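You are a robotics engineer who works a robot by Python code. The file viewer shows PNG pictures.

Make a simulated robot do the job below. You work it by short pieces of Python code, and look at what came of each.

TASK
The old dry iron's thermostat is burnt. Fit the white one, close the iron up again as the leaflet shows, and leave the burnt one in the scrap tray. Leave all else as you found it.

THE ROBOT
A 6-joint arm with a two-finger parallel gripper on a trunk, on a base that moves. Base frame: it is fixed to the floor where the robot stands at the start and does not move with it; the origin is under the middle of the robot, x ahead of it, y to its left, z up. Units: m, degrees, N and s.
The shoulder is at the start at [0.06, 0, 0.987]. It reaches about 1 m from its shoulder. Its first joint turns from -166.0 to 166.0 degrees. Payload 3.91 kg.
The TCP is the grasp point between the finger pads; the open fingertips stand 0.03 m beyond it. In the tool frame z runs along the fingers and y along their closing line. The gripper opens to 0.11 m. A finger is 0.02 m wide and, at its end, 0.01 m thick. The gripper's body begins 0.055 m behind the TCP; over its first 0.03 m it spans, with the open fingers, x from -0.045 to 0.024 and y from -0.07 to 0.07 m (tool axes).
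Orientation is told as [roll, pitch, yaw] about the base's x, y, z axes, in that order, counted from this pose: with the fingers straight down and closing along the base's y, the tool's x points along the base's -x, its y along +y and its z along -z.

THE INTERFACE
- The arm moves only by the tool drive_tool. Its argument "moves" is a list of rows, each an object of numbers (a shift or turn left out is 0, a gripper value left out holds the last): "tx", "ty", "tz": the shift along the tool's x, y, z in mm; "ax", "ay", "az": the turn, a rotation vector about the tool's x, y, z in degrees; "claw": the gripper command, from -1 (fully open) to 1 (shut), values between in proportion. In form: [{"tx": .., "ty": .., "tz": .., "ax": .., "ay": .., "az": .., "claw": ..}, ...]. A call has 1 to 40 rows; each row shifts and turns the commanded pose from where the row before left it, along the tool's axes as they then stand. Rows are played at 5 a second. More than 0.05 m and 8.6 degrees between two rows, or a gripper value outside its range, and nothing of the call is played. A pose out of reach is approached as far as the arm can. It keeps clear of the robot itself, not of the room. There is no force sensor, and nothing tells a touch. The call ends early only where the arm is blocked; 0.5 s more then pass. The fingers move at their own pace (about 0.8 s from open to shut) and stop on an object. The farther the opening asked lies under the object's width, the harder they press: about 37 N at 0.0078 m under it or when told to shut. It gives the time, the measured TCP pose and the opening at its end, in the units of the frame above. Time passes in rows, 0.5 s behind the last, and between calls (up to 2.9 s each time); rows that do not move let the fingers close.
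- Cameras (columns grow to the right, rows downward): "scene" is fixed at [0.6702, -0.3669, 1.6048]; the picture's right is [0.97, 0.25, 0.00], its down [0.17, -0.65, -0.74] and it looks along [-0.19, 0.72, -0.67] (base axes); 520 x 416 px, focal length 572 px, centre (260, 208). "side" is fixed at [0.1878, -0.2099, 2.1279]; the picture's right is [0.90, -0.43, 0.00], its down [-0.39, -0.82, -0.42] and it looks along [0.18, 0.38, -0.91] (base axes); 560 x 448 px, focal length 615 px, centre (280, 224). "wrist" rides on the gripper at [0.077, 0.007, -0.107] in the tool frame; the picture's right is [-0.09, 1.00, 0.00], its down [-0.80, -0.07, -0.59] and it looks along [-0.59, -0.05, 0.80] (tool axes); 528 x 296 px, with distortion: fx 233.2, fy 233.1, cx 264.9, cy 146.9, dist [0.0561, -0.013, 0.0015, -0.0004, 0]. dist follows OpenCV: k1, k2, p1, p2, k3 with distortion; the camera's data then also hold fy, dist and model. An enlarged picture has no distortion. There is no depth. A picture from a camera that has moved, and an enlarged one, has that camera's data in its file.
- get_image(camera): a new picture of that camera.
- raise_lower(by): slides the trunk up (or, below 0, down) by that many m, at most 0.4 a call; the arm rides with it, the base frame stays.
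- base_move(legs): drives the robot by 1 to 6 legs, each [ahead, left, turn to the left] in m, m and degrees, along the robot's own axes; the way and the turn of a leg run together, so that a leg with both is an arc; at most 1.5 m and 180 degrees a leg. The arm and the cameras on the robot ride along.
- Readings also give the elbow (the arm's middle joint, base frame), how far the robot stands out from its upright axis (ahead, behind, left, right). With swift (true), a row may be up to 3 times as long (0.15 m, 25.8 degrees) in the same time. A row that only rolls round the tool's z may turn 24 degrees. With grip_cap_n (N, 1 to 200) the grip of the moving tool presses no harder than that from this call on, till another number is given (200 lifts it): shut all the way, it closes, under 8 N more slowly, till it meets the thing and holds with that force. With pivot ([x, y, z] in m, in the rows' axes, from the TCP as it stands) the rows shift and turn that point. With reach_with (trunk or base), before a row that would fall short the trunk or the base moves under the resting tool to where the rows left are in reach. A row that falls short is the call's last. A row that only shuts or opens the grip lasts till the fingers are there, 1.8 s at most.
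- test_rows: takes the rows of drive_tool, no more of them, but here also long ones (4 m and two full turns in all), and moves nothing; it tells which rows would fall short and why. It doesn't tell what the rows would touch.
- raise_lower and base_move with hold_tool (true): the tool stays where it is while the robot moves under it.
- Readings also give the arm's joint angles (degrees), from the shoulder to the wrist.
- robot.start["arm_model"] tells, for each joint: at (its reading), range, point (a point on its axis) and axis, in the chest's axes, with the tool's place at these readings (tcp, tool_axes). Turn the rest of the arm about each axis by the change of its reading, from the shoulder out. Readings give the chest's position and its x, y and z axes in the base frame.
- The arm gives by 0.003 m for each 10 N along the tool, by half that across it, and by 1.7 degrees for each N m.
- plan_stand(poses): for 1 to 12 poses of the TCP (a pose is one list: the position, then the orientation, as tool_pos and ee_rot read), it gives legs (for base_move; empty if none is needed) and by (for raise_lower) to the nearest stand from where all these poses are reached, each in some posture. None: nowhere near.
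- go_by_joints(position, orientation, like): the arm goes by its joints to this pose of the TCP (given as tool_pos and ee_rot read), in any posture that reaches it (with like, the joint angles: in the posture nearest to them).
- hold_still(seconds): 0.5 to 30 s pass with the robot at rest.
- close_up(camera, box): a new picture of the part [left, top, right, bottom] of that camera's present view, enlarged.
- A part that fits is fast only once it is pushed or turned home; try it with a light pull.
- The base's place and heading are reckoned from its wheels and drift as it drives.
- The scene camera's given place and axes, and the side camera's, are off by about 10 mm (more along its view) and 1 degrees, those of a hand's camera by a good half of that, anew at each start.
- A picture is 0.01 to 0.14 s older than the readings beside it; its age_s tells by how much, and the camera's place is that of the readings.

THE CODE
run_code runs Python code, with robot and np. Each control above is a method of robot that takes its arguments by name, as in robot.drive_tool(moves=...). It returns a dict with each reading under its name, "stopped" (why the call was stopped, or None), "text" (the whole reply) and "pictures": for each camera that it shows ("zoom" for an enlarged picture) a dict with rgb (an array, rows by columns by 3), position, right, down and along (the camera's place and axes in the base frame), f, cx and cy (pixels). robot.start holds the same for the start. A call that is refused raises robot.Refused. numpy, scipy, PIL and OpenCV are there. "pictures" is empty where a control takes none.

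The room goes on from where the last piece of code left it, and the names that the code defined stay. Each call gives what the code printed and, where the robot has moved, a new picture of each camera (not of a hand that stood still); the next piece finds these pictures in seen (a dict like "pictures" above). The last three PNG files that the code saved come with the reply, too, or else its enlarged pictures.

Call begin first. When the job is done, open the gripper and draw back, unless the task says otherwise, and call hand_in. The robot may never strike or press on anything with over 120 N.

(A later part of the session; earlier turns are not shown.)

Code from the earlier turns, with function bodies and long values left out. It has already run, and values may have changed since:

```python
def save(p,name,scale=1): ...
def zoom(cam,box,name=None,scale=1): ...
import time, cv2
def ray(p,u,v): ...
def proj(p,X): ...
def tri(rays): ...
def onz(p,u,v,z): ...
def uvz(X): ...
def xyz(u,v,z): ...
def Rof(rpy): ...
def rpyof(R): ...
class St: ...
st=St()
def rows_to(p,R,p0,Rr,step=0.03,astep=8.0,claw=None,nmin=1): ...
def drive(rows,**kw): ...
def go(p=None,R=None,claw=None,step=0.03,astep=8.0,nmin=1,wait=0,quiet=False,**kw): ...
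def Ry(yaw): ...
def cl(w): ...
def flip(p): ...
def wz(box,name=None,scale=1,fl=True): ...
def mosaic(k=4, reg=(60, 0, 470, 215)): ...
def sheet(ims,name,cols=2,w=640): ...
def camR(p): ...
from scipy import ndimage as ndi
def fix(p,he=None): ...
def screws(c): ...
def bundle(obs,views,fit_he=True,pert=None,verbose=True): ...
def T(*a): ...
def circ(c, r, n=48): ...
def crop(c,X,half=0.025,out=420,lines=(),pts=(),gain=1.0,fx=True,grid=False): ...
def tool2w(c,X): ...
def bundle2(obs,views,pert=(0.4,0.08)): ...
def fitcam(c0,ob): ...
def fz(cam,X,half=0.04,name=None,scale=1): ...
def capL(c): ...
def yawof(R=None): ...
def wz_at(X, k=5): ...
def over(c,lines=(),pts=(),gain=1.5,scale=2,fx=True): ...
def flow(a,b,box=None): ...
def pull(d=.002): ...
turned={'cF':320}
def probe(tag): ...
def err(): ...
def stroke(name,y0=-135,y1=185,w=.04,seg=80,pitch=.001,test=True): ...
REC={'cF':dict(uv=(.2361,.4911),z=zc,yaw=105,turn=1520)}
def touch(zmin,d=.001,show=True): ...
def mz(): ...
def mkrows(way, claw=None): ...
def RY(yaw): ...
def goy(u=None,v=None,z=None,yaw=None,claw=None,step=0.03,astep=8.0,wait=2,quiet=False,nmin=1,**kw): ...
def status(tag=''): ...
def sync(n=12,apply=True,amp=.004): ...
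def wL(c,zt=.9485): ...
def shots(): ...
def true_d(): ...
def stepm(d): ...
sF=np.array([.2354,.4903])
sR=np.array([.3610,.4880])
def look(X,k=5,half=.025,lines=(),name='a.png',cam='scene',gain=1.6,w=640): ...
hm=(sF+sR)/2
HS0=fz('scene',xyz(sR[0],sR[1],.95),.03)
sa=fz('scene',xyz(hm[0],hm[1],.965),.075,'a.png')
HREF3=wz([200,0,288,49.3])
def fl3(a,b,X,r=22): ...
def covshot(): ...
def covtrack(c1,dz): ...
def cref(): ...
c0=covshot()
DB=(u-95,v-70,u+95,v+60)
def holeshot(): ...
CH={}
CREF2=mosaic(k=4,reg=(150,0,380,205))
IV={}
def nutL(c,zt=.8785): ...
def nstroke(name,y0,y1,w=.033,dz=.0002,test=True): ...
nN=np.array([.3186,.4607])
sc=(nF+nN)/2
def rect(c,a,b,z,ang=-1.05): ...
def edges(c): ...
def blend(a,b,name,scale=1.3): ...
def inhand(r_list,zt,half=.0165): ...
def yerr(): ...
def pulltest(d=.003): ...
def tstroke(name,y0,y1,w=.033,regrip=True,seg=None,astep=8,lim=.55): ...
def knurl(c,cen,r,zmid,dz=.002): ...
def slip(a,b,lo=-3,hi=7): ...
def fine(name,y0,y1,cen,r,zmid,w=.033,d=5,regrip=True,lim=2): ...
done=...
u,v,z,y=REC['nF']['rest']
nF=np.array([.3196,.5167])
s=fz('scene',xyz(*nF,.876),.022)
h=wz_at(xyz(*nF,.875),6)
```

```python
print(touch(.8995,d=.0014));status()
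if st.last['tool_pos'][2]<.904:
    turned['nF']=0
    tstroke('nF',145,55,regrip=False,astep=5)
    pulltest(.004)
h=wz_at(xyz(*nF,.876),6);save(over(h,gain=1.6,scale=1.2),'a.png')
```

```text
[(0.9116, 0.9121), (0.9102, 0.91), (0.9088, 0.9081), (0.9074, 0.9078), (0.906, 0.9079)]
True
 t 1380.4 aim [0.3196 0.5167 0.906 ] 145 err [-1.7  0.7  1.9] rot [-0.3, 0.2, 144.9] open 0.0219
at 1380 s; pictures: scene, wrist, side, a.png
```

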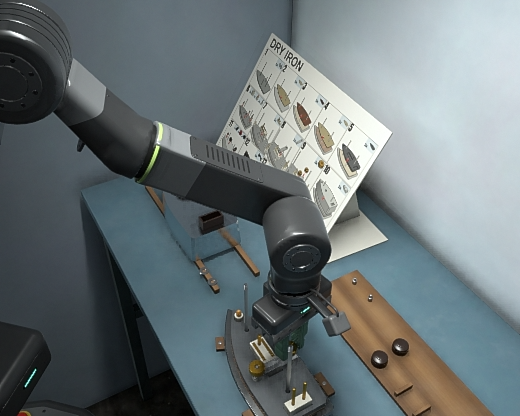

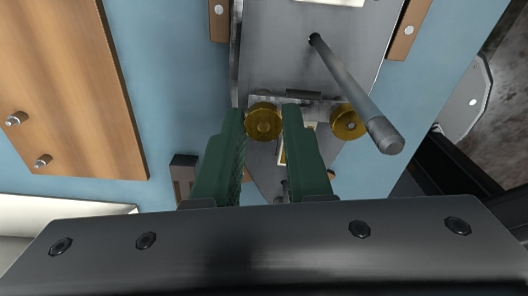

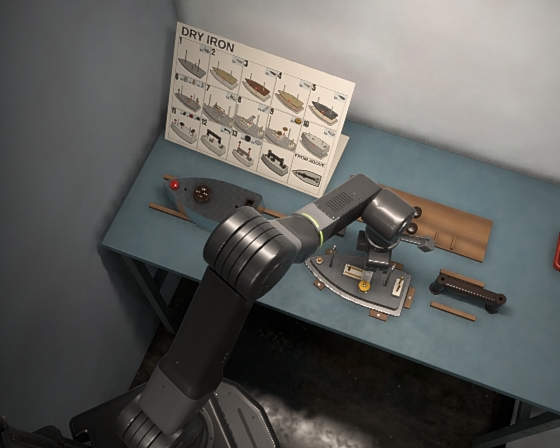

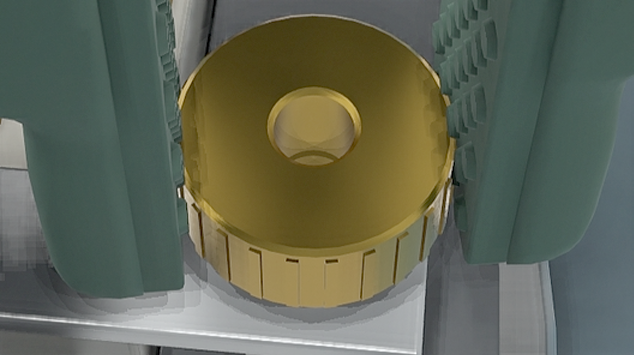

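```python
def search(c,zp,zdrop,offs):
    for du,dv in offs:
        goy(c[0]+du*1e-3,c[1]+dv*1e-3,zp,wait=2,quiet=True);z=st.last['tool_pos'][2];print((du,dv),z,err())
        if z<zdrop: return True
    return False
ok=search(nF,.9048,.9062,[(0,0),(1.3,0),(0,0),(0,-1.3),(0,1.3),(-1.3,0),(0,0)])
h=wz_at(xyz(*nF,.876),6);save(over(h,gain=1.6,scale=1.2),'a.png')
```

```text
(0, 0) 0.9047 [-1.   1.2 -0.1]
at 1381 s; pictures: scene, wrist, side, a.png
```

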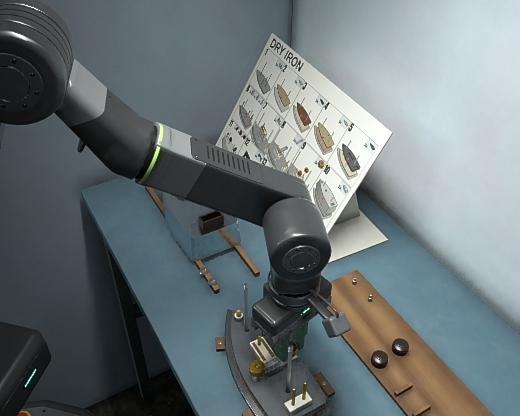

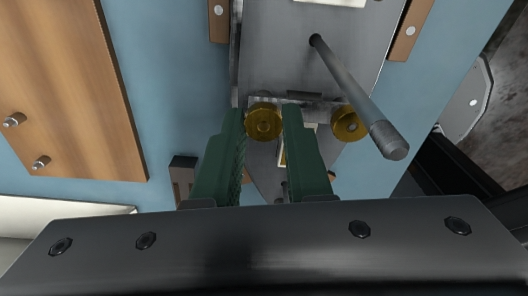

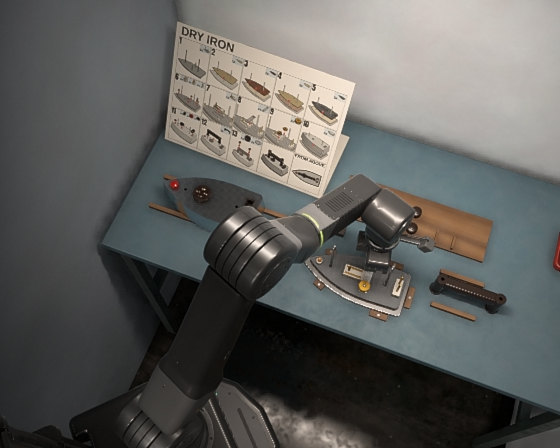

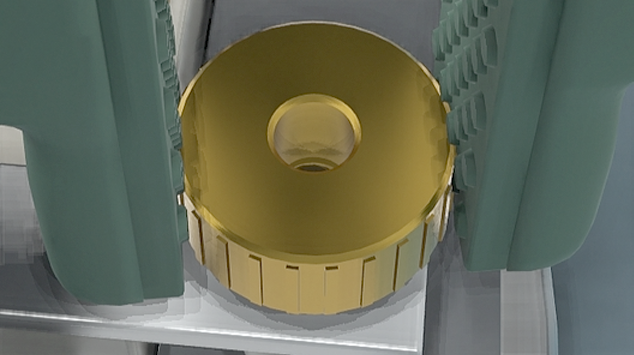

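```python
print(touch(.8990,d=.0014));status()
turned['nF']=0
tstroke('nF',145,55,regrip=False,astep=5)
if pulltest(.004)<.0009:
    goy(claw=cl(.033),wait=3,quiet=True);goy(.3195,.5167,.8985,quiet=True)
    while turned['nF']<1340:
        if tstroke('nF',145,55,lim=.8): break
h=wz_at(xyz(*nF,.874),6);save(over(h,gain=1.6,scale=1.2),'a.png')
```

```text
[(0.9034, 0.9046), (0.902, 0.9013), (0.9006, 0.9013), (0.8992, 0.9013)]
True
 t 1383.1 aim [0.3196 0.5167 0.8992] 145 err [-1.2  0.7  2.1] rot [-0.2, 0.1, 144.9] open 0.0219
nF [(90, 0.1)] 0.0219 [-0.4  0.1  3.5]
pull 0.0 0.0
nF [(180, 0.1)] 0.0221 [-0.3  0.1 -0.9]
nF [(270, 0.0)] 0.0216 [-0.3  0.3 -0.6]
nF [(360, 0.1)] 0.0221 [-1.7  0.9  0. ]
nF [(450, 0.0)] 0.0219 [-1.1  0.8  0.2]
nF [(540, 0.2)] 0.022 [-0.3  1.3  2.4]
nF [(630, 0.2)] 0.0218 [-0.9  0.6 -0.3]
nF [(720, 0.1)] 0.0219 [-0.8  0.7 -0.5]
nF [(810, 0.2)] 0.0222 [-0.2 -0.7  0.1]
nF [(900, 0.0)] 0.0217 [-0.1 -0.9  0.2]
nF [(990, 0.0)] 0.022 [-0.  -0.8 -0.1]
nF [(1080, -0.1)] 0.022 [-0.1 -0.6 -0.1]
nF [(1170, 0.0)] 0.0222 [-0.2 -0.7  0.2]
nF [(1260, -0.1)] 0.0217 [-1.1 -0.2  1.1]
nF [(1350, 0.0)] 0.0215 [-0.5 -0.2  0.1]
at 1499 s; pictures: scene, wrist, side, a.png
```

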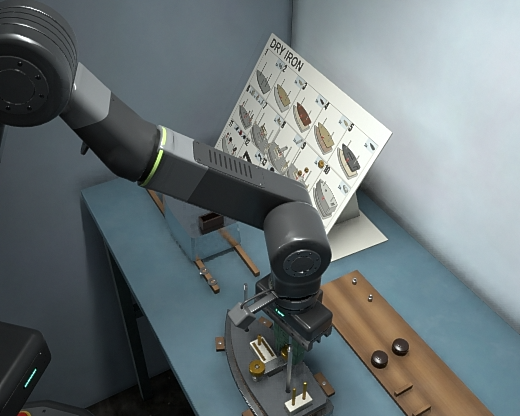

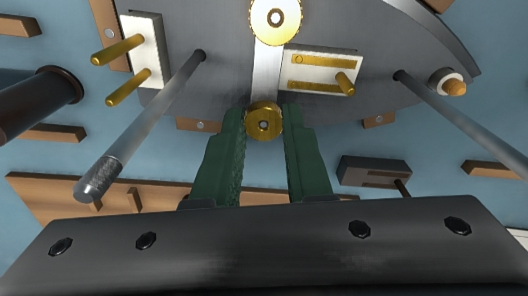

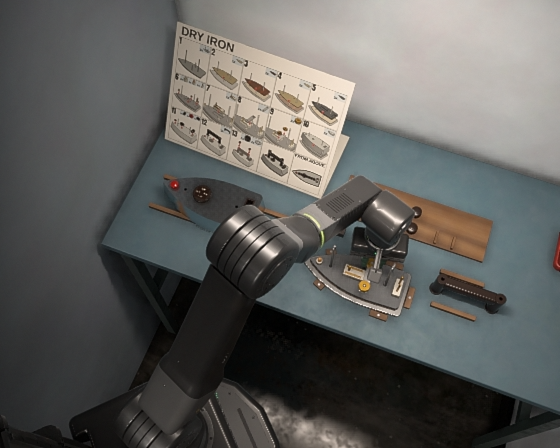

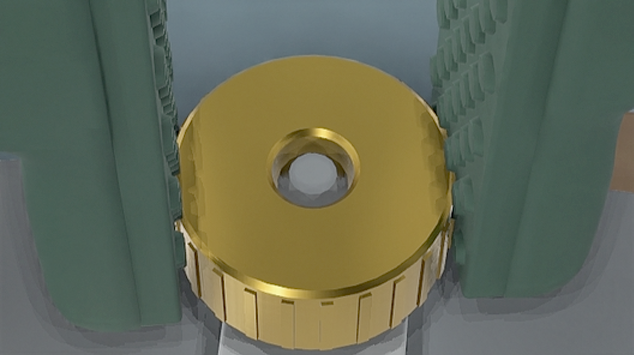

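```python
for i in range(4):
    if fine('nF',145,55,nF,.0113,.871,lim=4): break
goy(claw=cl(.034),wait=4,quiet=True);goy(z=.93,step=.008,quiet=True)
goy(z=1.0,step=.02,quiet=True)
goy(.305,.489,1.0,44,claw=-1,wait=4,quiet=True);IV[2]=mosaic(k=5,reg=(180,20,350,130))
blend(IV[0],IV[2],'a.png',1.2)
fz('scene',xyz(.31,.489,.86),.05,'b.png',1.6)
```

```text
[(1355, 0.3, 0.0), (1360, 0.4, 0.0), (1365, 0.3, 0.0), (1370, 0.3, 0.0), (1375, 0.2, 0.0), (1380, -0.1, 0.0), (1385, 0.3, 0.0), (1390, 0.3, None), (1395, 0.3, None), (1400, 0.4, 0.0), (1405, 0.1, 0.0), (1410, 0.2, 0.0), (1415, 0.2, 0.0), (1420, 0.4, 0.0), (1425, 0.2, 0.0), (1430, 0.3, 0.0), (1435, 0.2, 0.0), (1440, 0.4, 0.0)] 0.0217
[(1445, 0.2, 0.0), (1450, 0.4, 0.0), (1455, 0.1, 0.0), (1460, 0.4, 0.0), (1465, 0.3, 0.0), (1470, 0.3, 0.0), (1475, 0.3, 0.0), (1480, 0.3, None), (1485, 0.3, None), (1490, 0.4, 0.0), (1495, 0.4, 0.0), (1500, 0.2, 0.0), (1505, 0.3, 0.0), (1510, 0.4, 0.0), (1515, 0.3, 0.25), (1520, 0.4, 0.0), (1525, 0.2, 0.0), (1530, 0.3, 0.0)] 0.0219
[(1535, 0.4, 0.25), (1540, 0.4, 0.0), (1545, 0.4, 0.0), (1550, 0.2, 0.0), (1555, 0.4, 0.0), (1560, 0.5, 0.0), (1565, 0.5, 0.0), (1570, 0.5, None), (1575, 0.5, None), (1580, 0.2, 0.25), (1585, 0.5, 0.25), (1590, 0.6, 0.0), (1595, 0.3, 0.25), (1600, 0.2, 0.25), (1605, 0.2, 0.0), (1610, 0.6, 0.0), (1615, 0.8, 3.5), (1620, 0.5, 5.75)] 0.0222
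[(1625, 0.3, 4.75), (1630, 0.4, 5.0), (1635, 0.3, 5.0), (1640, 0.6, 5.25)] 0.022
at 1580 s; pictures: scene, wrist, side, a.png, b.png
```

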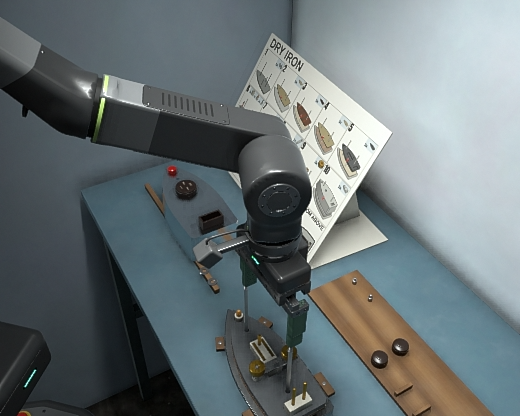

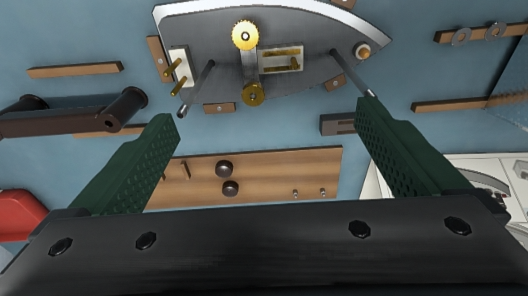

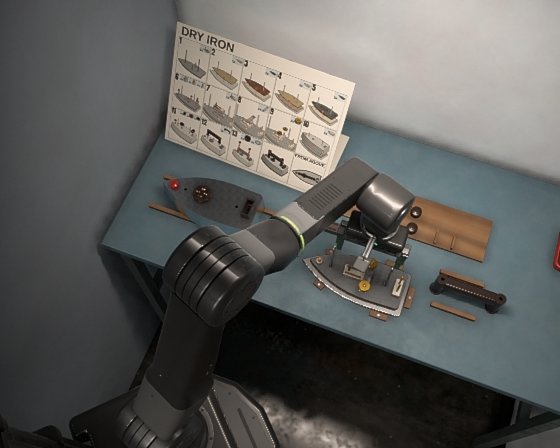

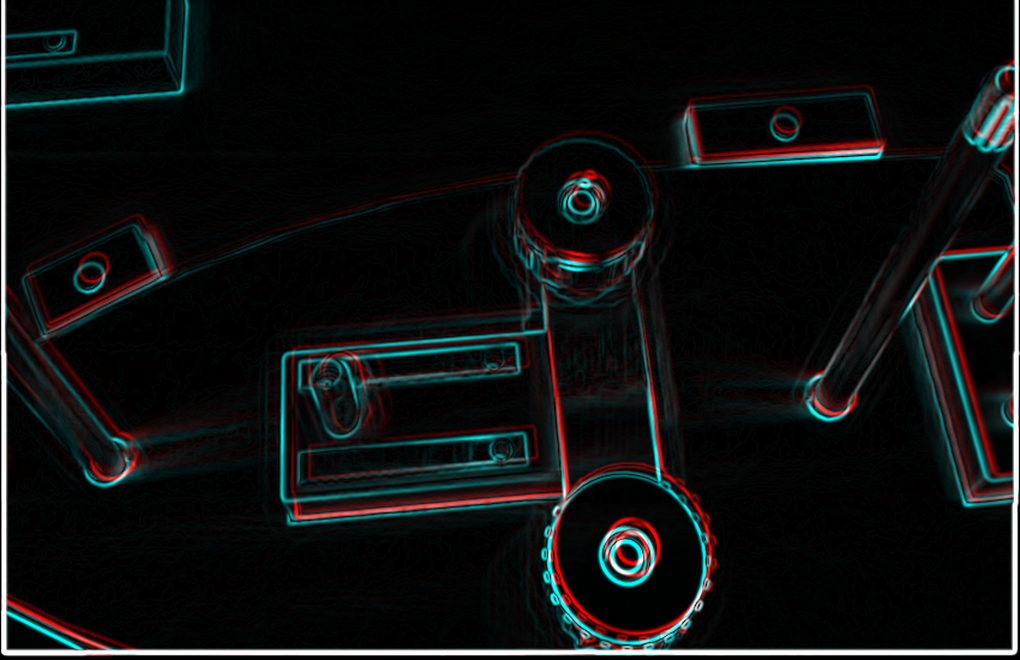

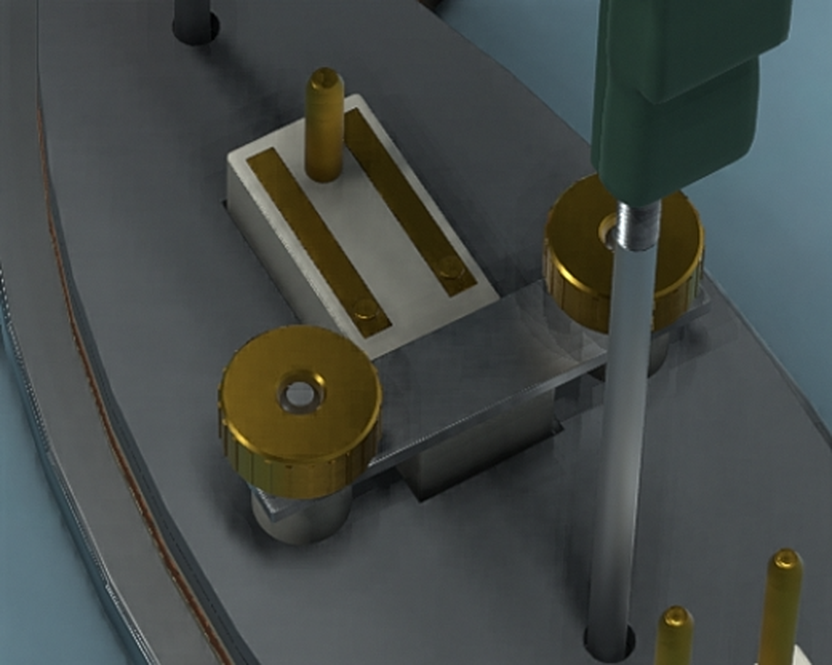

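```python
goy(.3188,.4609,1.0,155,claw=cl(.034),quiet=True);goy(z=.92,step=.015,quiet=True);goy(z=.8985,step=.005,quiet=True)
fine('nN',155,130,nN,.0113,.871,lim=3)
goy(claw=cl(.034),wait=4,quiet=True);goy(z=.93,step=.008,quiet=True);goy(z=1.02,step=.02,quiet=True)
u,v,z,y=REC['cover']['rest']
goy(u,v,1.02,y,claw=-1,quiet=True);goy(z=.93,step=.02,wait=3)
m=mosaic(k=3,reg=(100,0,430,205))
L=[np.array([xyz(u+du,v+sg*.055,.8875) for du in (-.01,.01)]) for sg in (-1,1)]
save(over(m,L,gain=1.4,scale=1),'a.png')
```

```text
[(1557, 0.8, 4.25), (1562, 0.5, 5.75), (1567, 0.5, 5.5)] 0.0222
 t 1603.0 aim [-0.0622  0.54    0.93  ] 134 err [-0.6  1.5 -1. ] rot [-0.1, 0.1, 133.9] open 0.1097
at 1603 s; pictures: scene, wrist, side, a.png
```

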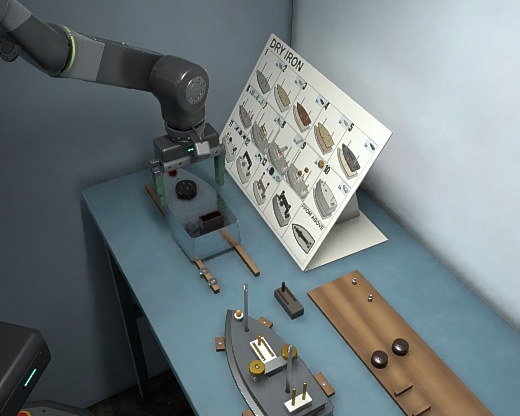

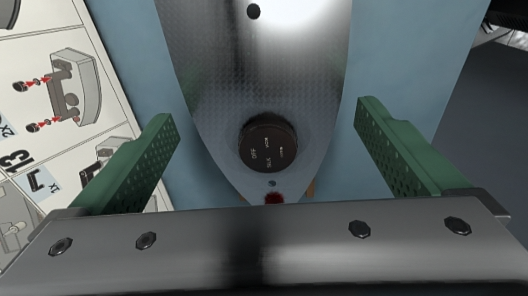

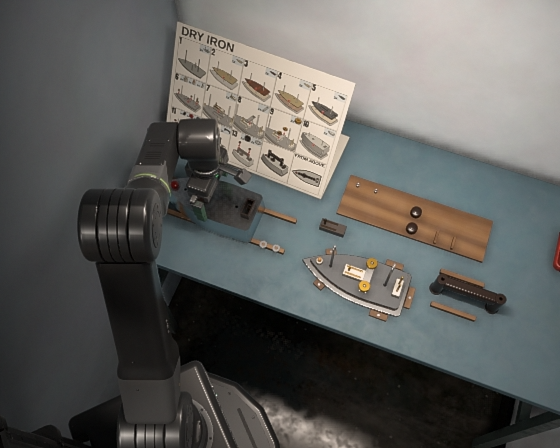

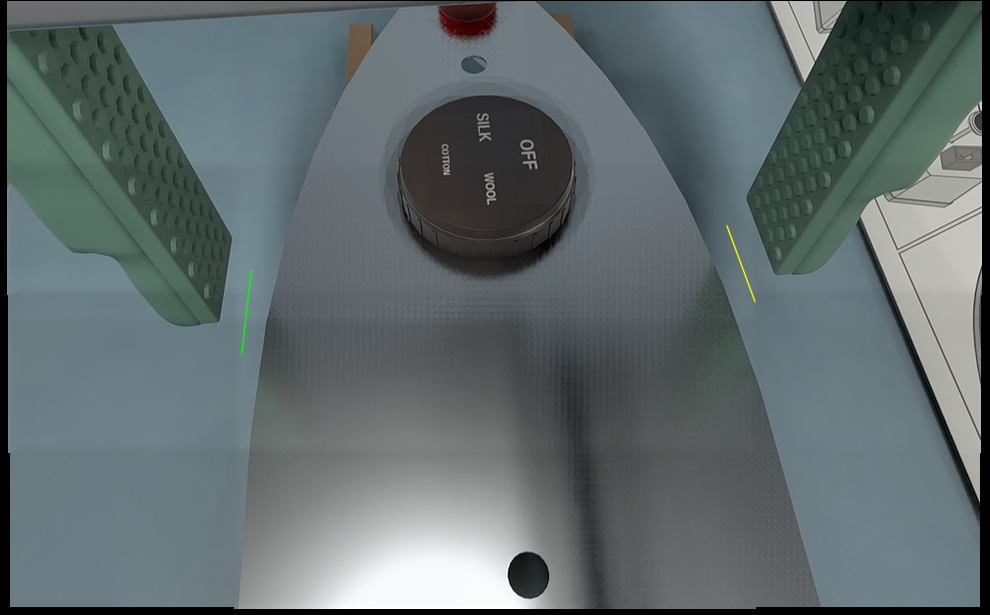

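```python
goy(z=.8995,step=.005)
goy(claw=1,wait=6,grip_cap_n=200)
goy(z=.925,step=.003,wait=3)
CN=mosaic(k=4,reg=(150,0,380,205))
def holec(c):
    g=cv2.GaussianBlur(cv2.cvtColor(c['rgb'],cv2.COLOR_RGB2GRAY),(0,0),1).astype(float)
    sub=g[670:790,460:590];th=(np.median(sub[50:70,55:70])+np.percentile(sub,70))/2
    lab,n=ndi.label(sub<th);k=lab[58,62];yy,xx=np.nonzero(lab==k);return round(xx.mean()+460,1),round(yy.mean()+670,1),round(np.sqrt(len(xx)/np.pi),1)
print('dial',flow(CREF2,CN,DB),'hole',holec(CREF2),holec(CN))
blend(CREF2,CN,'a.png',1.1)
```

```text
t 1604.9 aim [-0.0622  0.54    0.8995] 134 err [1.6 0.3 0.5] rot [-0.1, 0.1, 133.9] open 0.1097
 t 1606.9 aim [-0.0622  0.54    0.8995] 134 err [ 1.2 -0.3 -0. ] rot [0.0, 0.0, 133.9] open 0.1022
 t 1609.4 aim [-0.0622  0.54    0.925 ] 134 err [ 1.7 -1.2  0.4] rot [-0.2, 0.0, 134.0] open 0.1022
dial (-0.56, -4.19, 0.95) hole (np.float64(517.5), np.float64(726.6), np.float64(36.2)) (np.float64(517.8), np.float64(715.6), np.float64(36.1))
at 1609 s; pictures: scene, wrist, side, a.png
```

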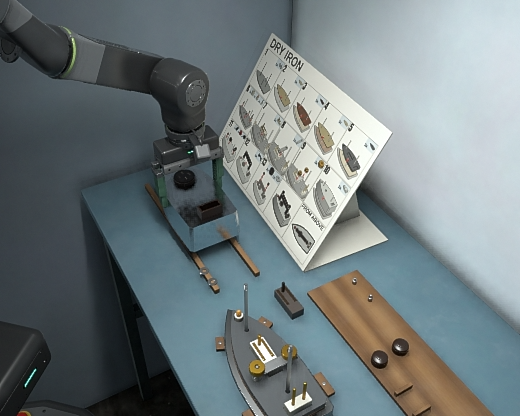

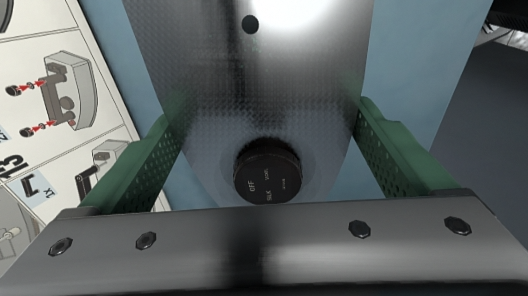

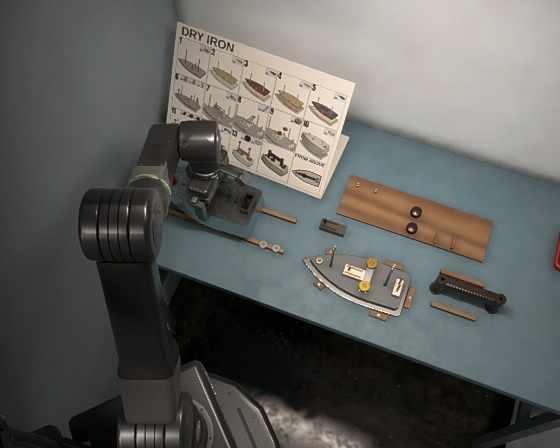

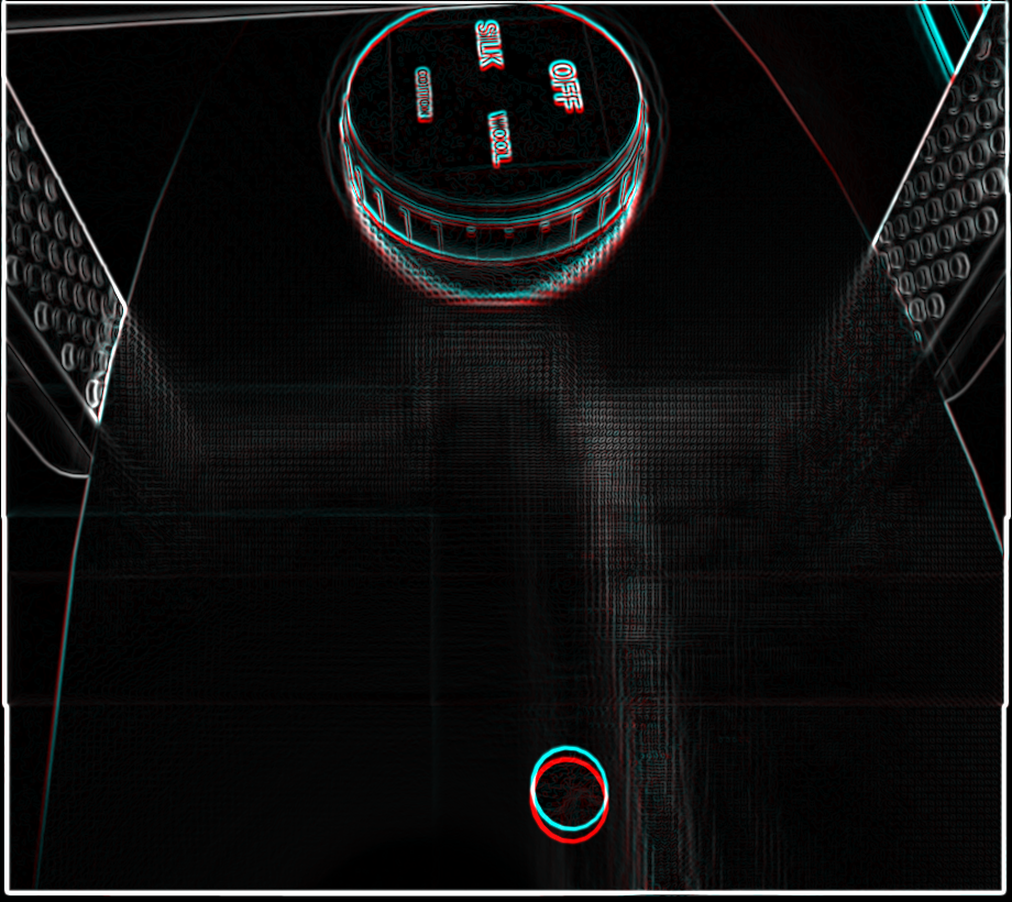

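```python
now=fz('scene',xyz(hm[0],hm[1],.965),.075)
print('stud shift px',flow(sa,now,(165,95,193,130)),flow(sa,now,(338,337,368,375)),'px/mm',now['f']/((xyz(*hm,.96)-now['position'])@now['along'])/1000)
goy(z=1.06,step=.012,quiet=True)
goy(.306,.4891,1.06,134,step=.012,quiet=True)
goy(z=1.03,step=.006,quiet=True)
s=fz('scene',xyz(.31,.489,.95),.11)
goy(z=.976,step=.006,wait=3)
h=holeshot()
sheet([over(CH[.976],gain=1.7),over(h,gain=1.7),over(s,fx=False)],'a.png',2,600)
```

```text
stud shift px (0.58, -0.06, 0.74) (0.28, 0.36, 0.61) px/mm 2.7619701969148873
 t 1623.6 aim [0.306  0.4891 0.976 ] 134 err [-0.9  0.1 -0.5] rot [-0.1, 0.0, 134.0] open 0.1022
at 1624 s; pictures: scene, wrist, side, a.png
```

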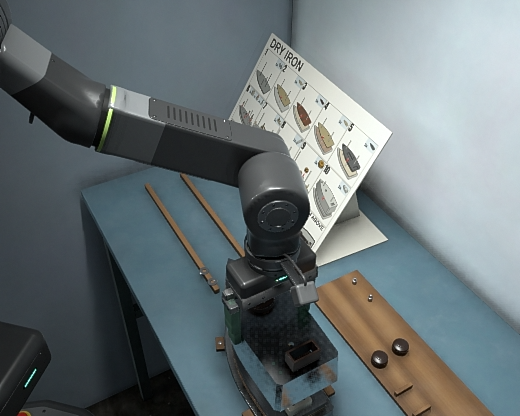

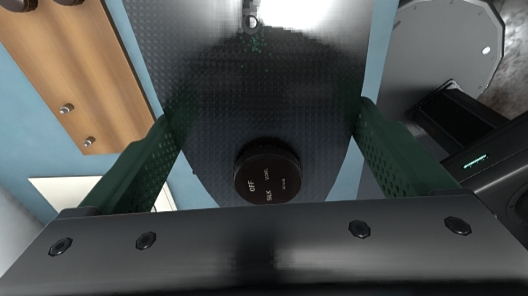

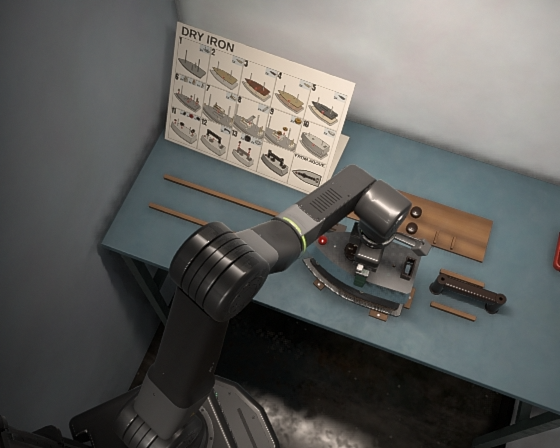

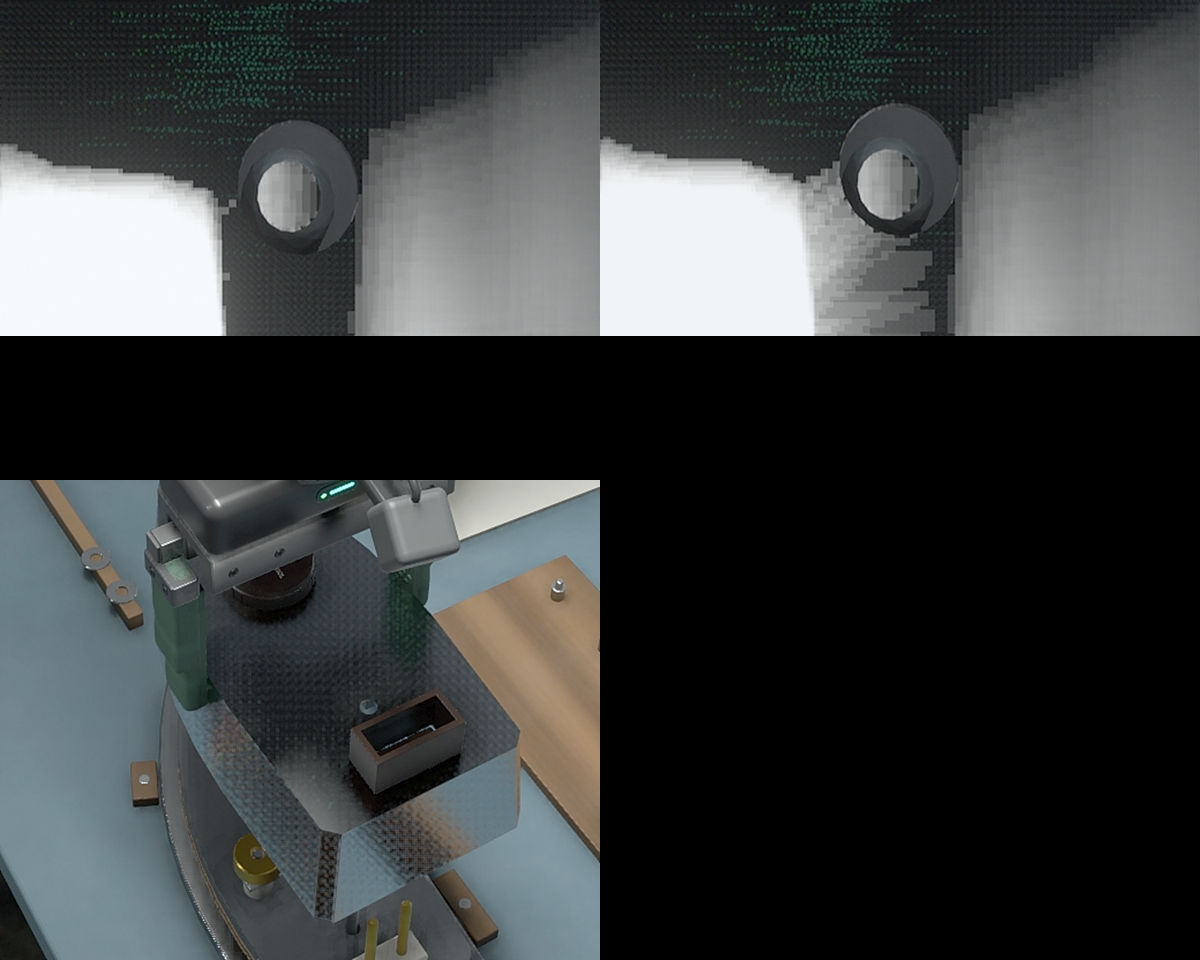

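```python
d0=wz([215,135,330,205])
for z in (.972,.969,.966,.962):
    goy(z=z,step=.001,wait=2,quiet=True);d1=wz([215,135,330,205]);f=flow(d0,d1,(170,40,370,180));print(z,err(),f)
    if abs(f[1])>2 or err()[2]>2.5: break
h=holeshot();s=fz('side',xyz(.25,.49,.955),.06)
sheet([over(h,gain=1.7),over(s,fx=False)],'a.png',2,600)
```

```text
0.972 [-0.8  1.8  2. ] (-0.0, 0.0, 1.0)
0.969 [-1.8  0.4  0. ] (-0.0, 0.0, 1.0)
0.966 [-0.5  0.   1.2] (-0.0, 0.01, 1.0)
0.962 [-0.5 -0.3  0.1] (-0.09, 0.22, 0.98)
at 1628 s; pictures: scene, wrist, side, a.png
```

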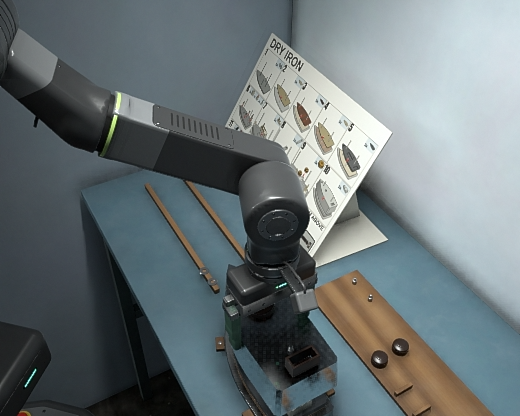

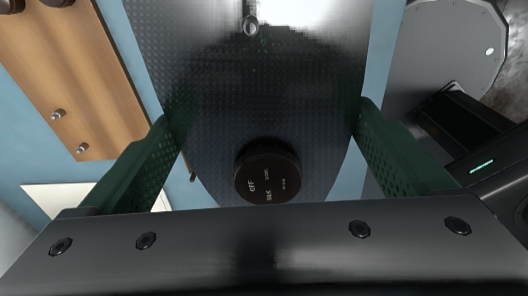

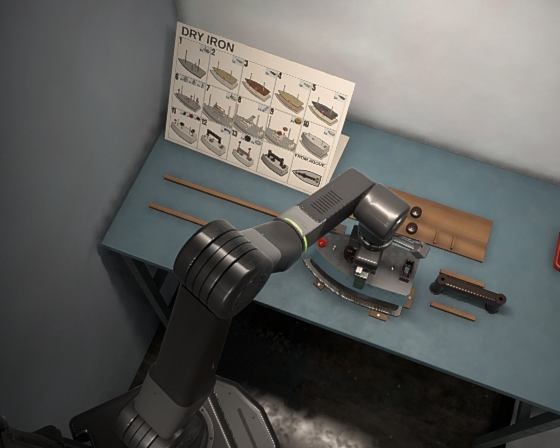

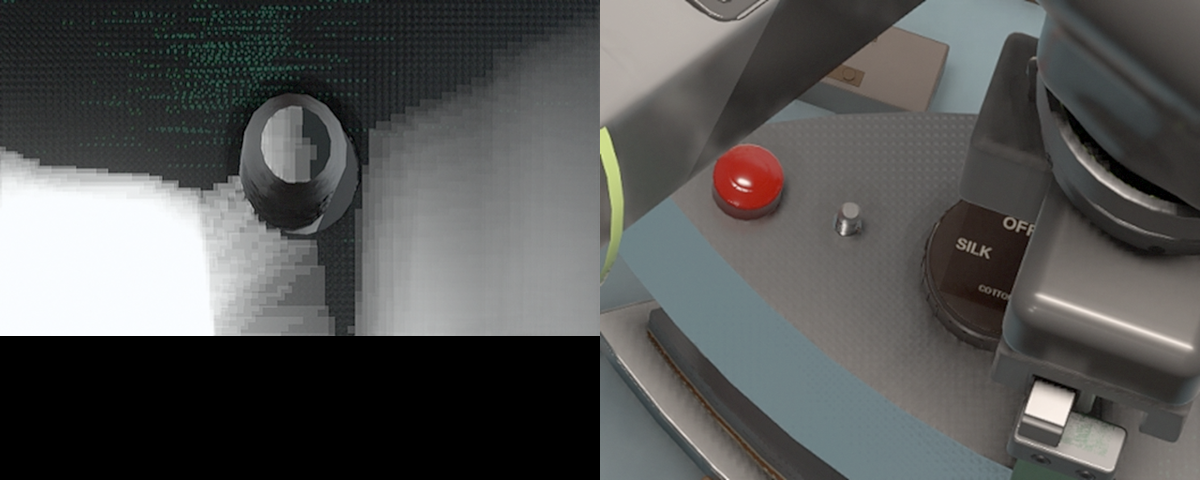

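```python
for z in (.945,.93,.922,.917,.913,.909,.906,.903,.900,.897,.895):
    goy(z=z,step=.002,wait=2,quiet=True);d1=wz([215,135,330,205]);f=flow(d0,d1,(170,40,370,180));print(z,err(),f)
    if abs(f[1])>3 or err()[2]>2.7: break
c1=covshot();covtrack(c1,0)
sheet([over(c0,fx=False),over(c1,fx=False)],'a.png',2,640)
```

```text
0.945 [-0.3  0.6  1.5] (-0.1, 0.23, 0.98)
0.93 [-1.8  0.6 -0.3] (-0.09, 0.23, 0.98)
0.922 [-0.7  0.2 -0.4] (-0.09, 0.24, 0.97)
0.917 [-1.1 -0.4  0.3] (-0.09, 0.24, 0.97)
0.913 [-0.8 -0.6 -0.4] (-0.09, 0.26, 0.97)
0.909 [0.  1.7 0. ] (-0.08, 0.26, 0.97)
0.906 [-0.3  1.6  1. ] (-0.14, 0.26, 0.96)
0.903 [-1.2  1.1  0.6] (-0.11, 0.26, 0.96)
0.9 [-1.3  0.4  0.4] (-0.08, 0.26, 0.96)
0.897 [0.4 0.5 0.1] (-0.07, 0.24, 0.97)
0.895 [0.  0.7 1.8] (-0.04, 0.18, 0.98)
lens (1.39, 0.3, 0.85) expected [0. 0.]  shroud (0.91, 0.03, 0.99) expected [0. 0.]
at 1642 s; pictures: scene, wrist, side, a.png
```

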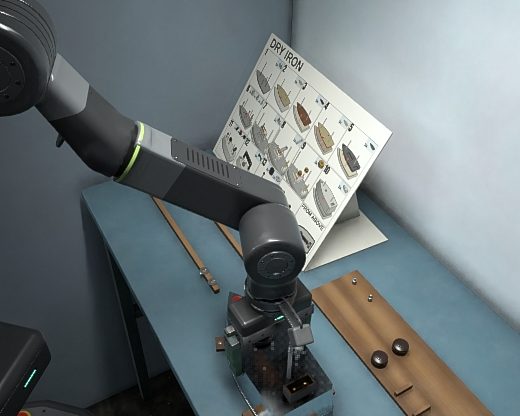

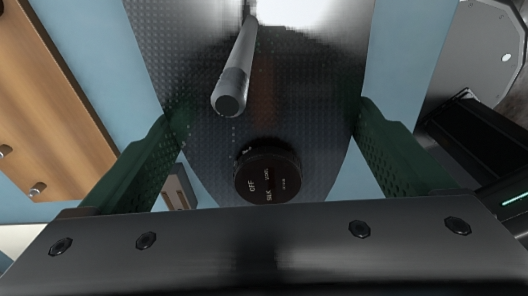

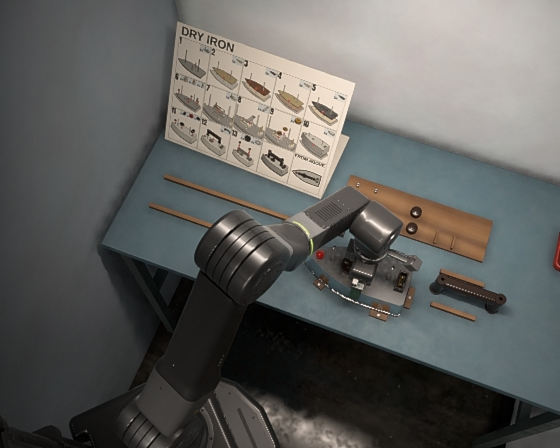

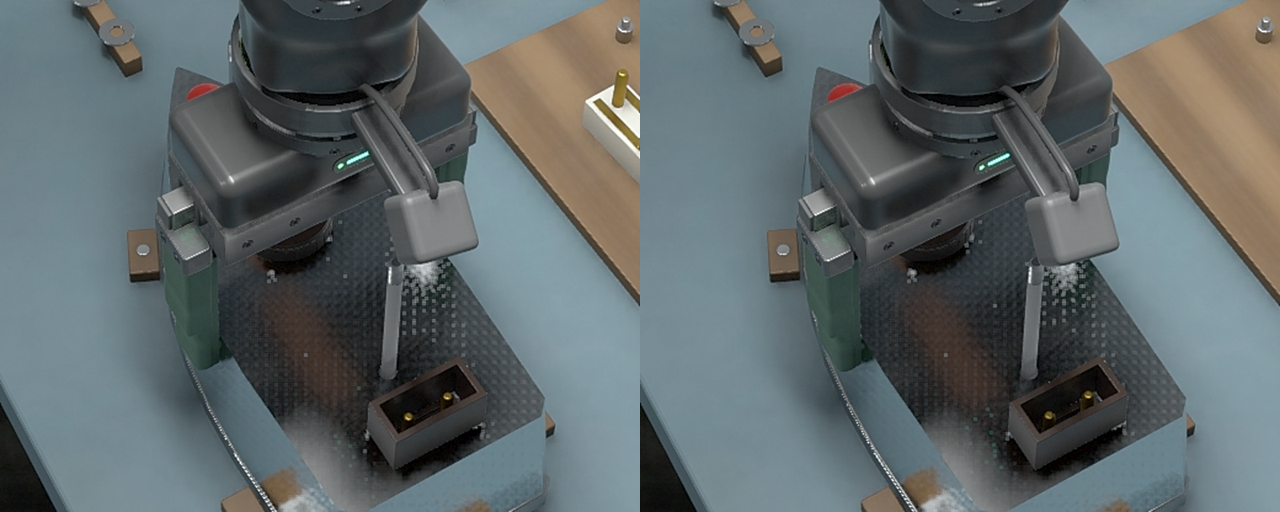

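```python
goy(z=.8965,quiet=True);goy(claw=-1,wait=4,quiet=True)
goy(z=.94,step=.005,quiet=True);goy(z=1.02,step=.02,quiet=True)
u,v,z,y=REC['handle']['rest']
goy(u,v,1.02,y,claw=cl(.045),quiet=True)
goy(z=.93,step=.02,quiet=True);goy(z=z,step=.006)
goy(claw=1,wait=6,grip_cap_n=200)
goy(z=.92,step=.004,wait=3)
HN=wz([200,0,288,49.3]);print(flow(HREF3,HN,(60,60,440,280)))
blend(HREF3,HN,'a.png',1.6)
```

```text
t 1656.2 aim [0.5348 0.527  0.8928] -46 err [-1.2  2.1  0.7] rot [0.2, 0.2, -45.9] open 0.045
 t 1658.2 aim [0.5348 0.527  0.8928] -46 err [-1.3  2.2  0.3] rot [0.0, 0.4, -45.9] open 0.0224
 t 1660.3 aim [0.5349 0.527  0.92  ] -46 err [-0.4 -0.5 -0.9] rot [0.0, 0.4, -45.9] open 0.0224
(-4.23, -11.59, 0.96)
at 1660 s; pictures: scene, wrist, side, a.png
```

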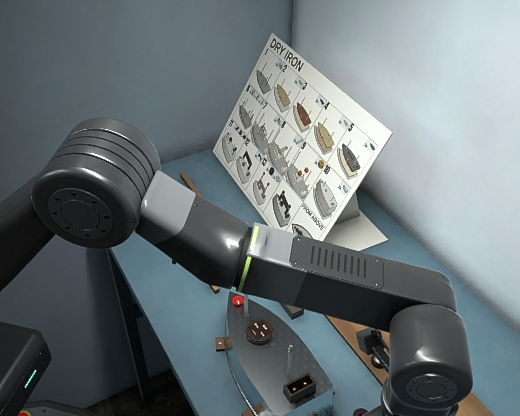

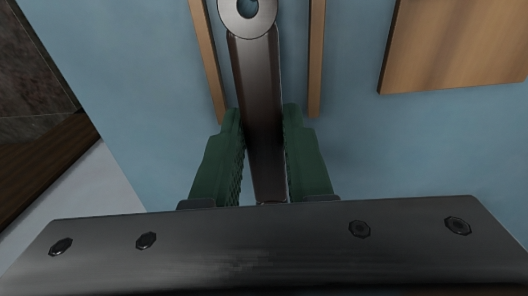

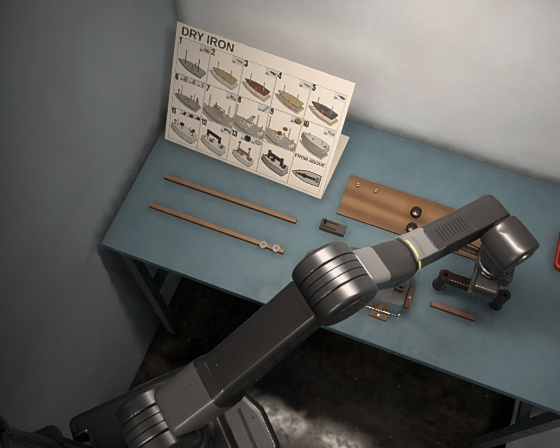

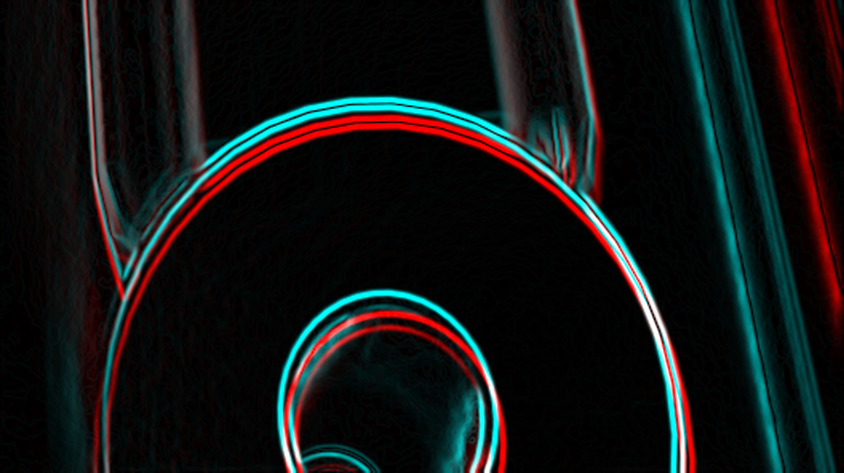

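```python
goy(z=1.06,step=.015,quiet=True)
goy(.2975,.4890,1.06,-46,step=.015,quiet=True)
goy(z=1.034,step=.005,wait=3)
a=fz('scene',xyz(*sF,.96),.022);b=fz('scene',xyz(*sR,.96),.022);c=fz('side',xyz(*sF,.96),.03);d=fz('side',xyz(*sR,.96),.03)
sheet([over(x,fx=False,gain=1.8) for x in (a,b,c,d)],'a.png',2,600)
```

```text
t 1668.8 aim [0.2975 0.4891 1.034 ] -46 err [-0.7 -0.8  0.5] rot [0.2, 0.2, -46.1] open 0.0224
at 1669 s; pictures: scene, wrist, side, a.png
```

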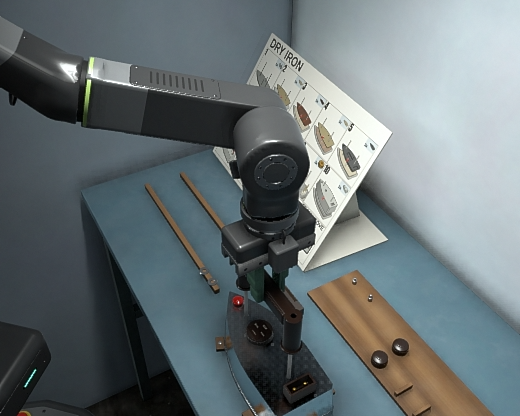

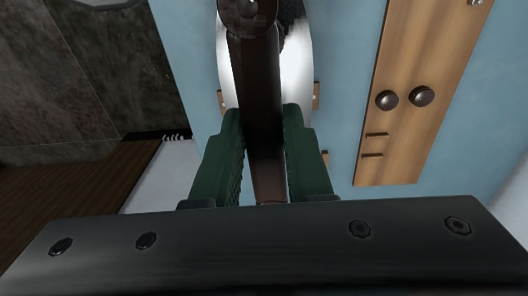

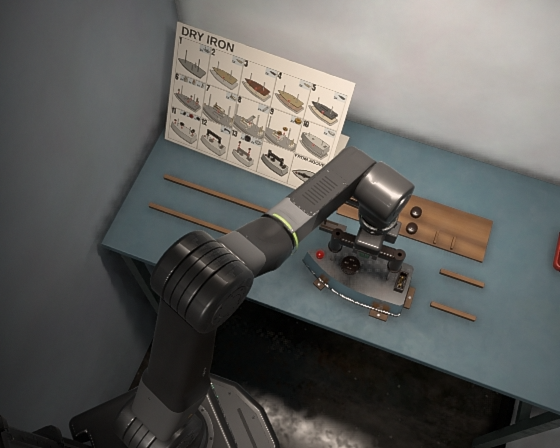

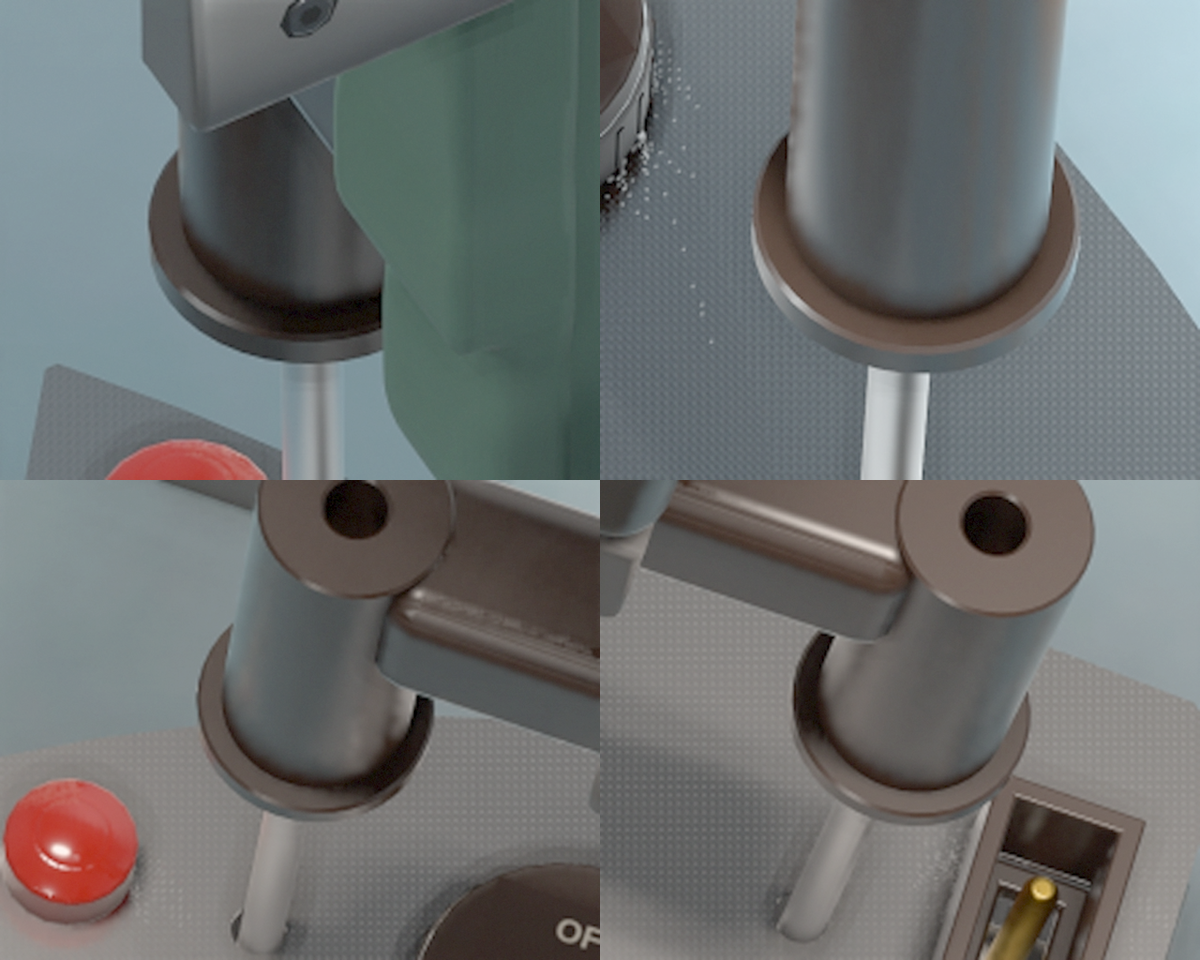

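```python
goy(.2962,.4894,1.033,-46.4,wait=3)
b=fz('scene',xyz(*sR,.96),.022);c=fz('side',xyz(*sF,.96),.03)
d0=wz([200,0,288,49.3])
for z in (1.030,1.027,1.024,1.021,1.016):
    goy(z=z,step=.001,wait=2,quiet=True);d1=wz([200,0,288,49.3]);f=flow(d0,d1,(60,60,440,190));print(z,err(),f)
    if abs(f[1])>3 or err()[2]>2.7: break
e=fz('scene',xyz(*hm,.97),.08)
sheet([over(x,fx=False,gain=1.8) for x in (b,c,e)],'a.png',3,440)
```

```text
t 1669.7 aim [0.2962 0.4894 1.033 ] -46.4 err [-0.2 -0.7 -1.1] rot [0.2, 0.3, -46.4] open 0.0224
1.03 [0.1 1.  0.4] (0.17, -0.17, 0.99)
1.027 [-1.3  0.6  0.6] (0.17, -0.23, 0.98)
1.024 [-0.3  1.   1. ] (0.12, -0.26, 0.97)
1.021 [ 0.3  1.2 -0.5] (0.11, -0.36, 0.96)
1.016 [0.3 0.  2. ] (0.13, -0.49, 0.94)
at 1676 s; pictures: scene, wrist, side, a.png
```

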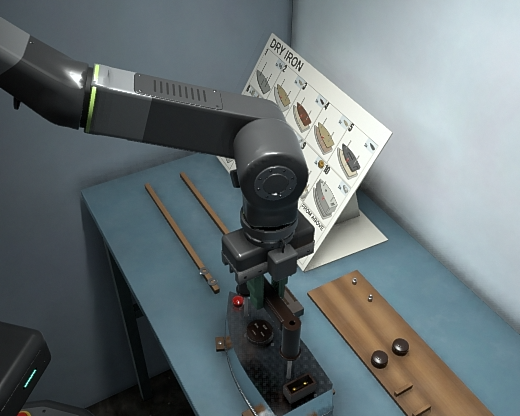

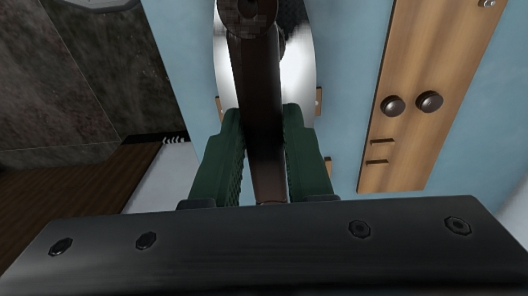

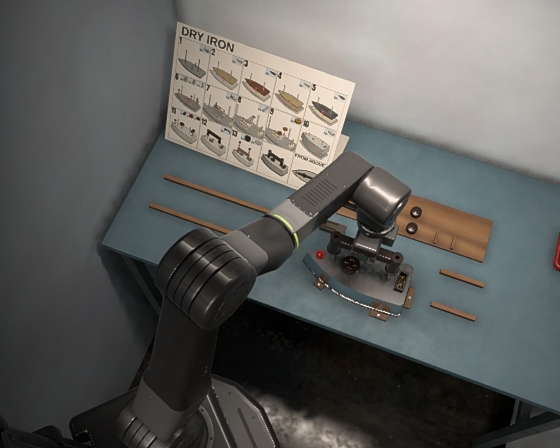

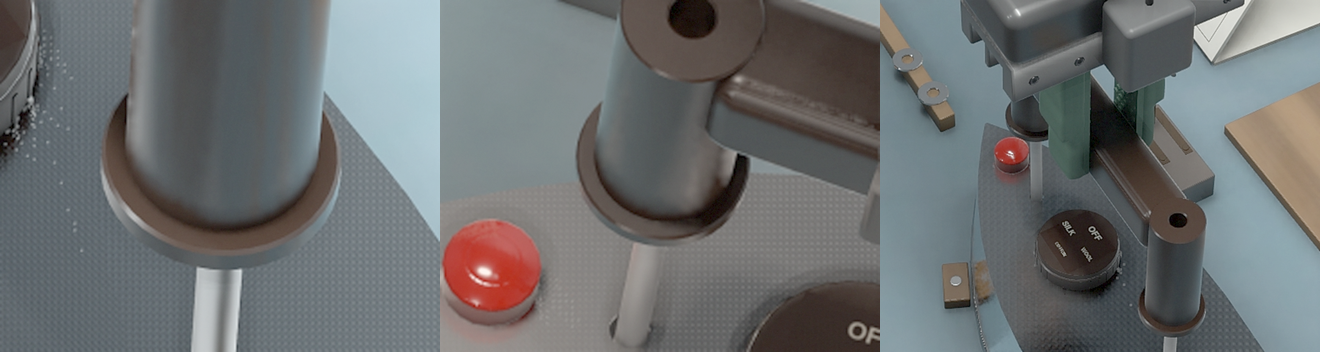

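```python
for z in (1.008,.995,.98,.97,.963,.959,.957,.955):
    goy(z=z,step=.002,wait=2,quiet=True);print(z,err(),end=' ')
    if err()[2]>3: break
s=fz('scene',xyz(sR[0],sR[1],.95),.03)
print(flow(HS0,s,(200,150,330,260)))
sheet([over(HS0,fx=False,gain=1.6),over(s,fx=False,gain=1.6)],'a.png',2,520)
```

```text
1.008 [-0.2  0.6  0. ] 0.995 [-0.8  0.2 -0.5] 0.98 [-0.7  0.9 -0.8] 0.97 [ 0.4 -0.1  1.1] 0.963 [-0.3  0.6 -0.4] 0.959 [-0.6  0.4  0.5] 0.957 [1.1 0.1 0. ] 0.955 [0.2 0.4 1. ] (0.5, -0.85, 0.97)
at 1686 s; pictures: scene, wrist, side, a.png
```

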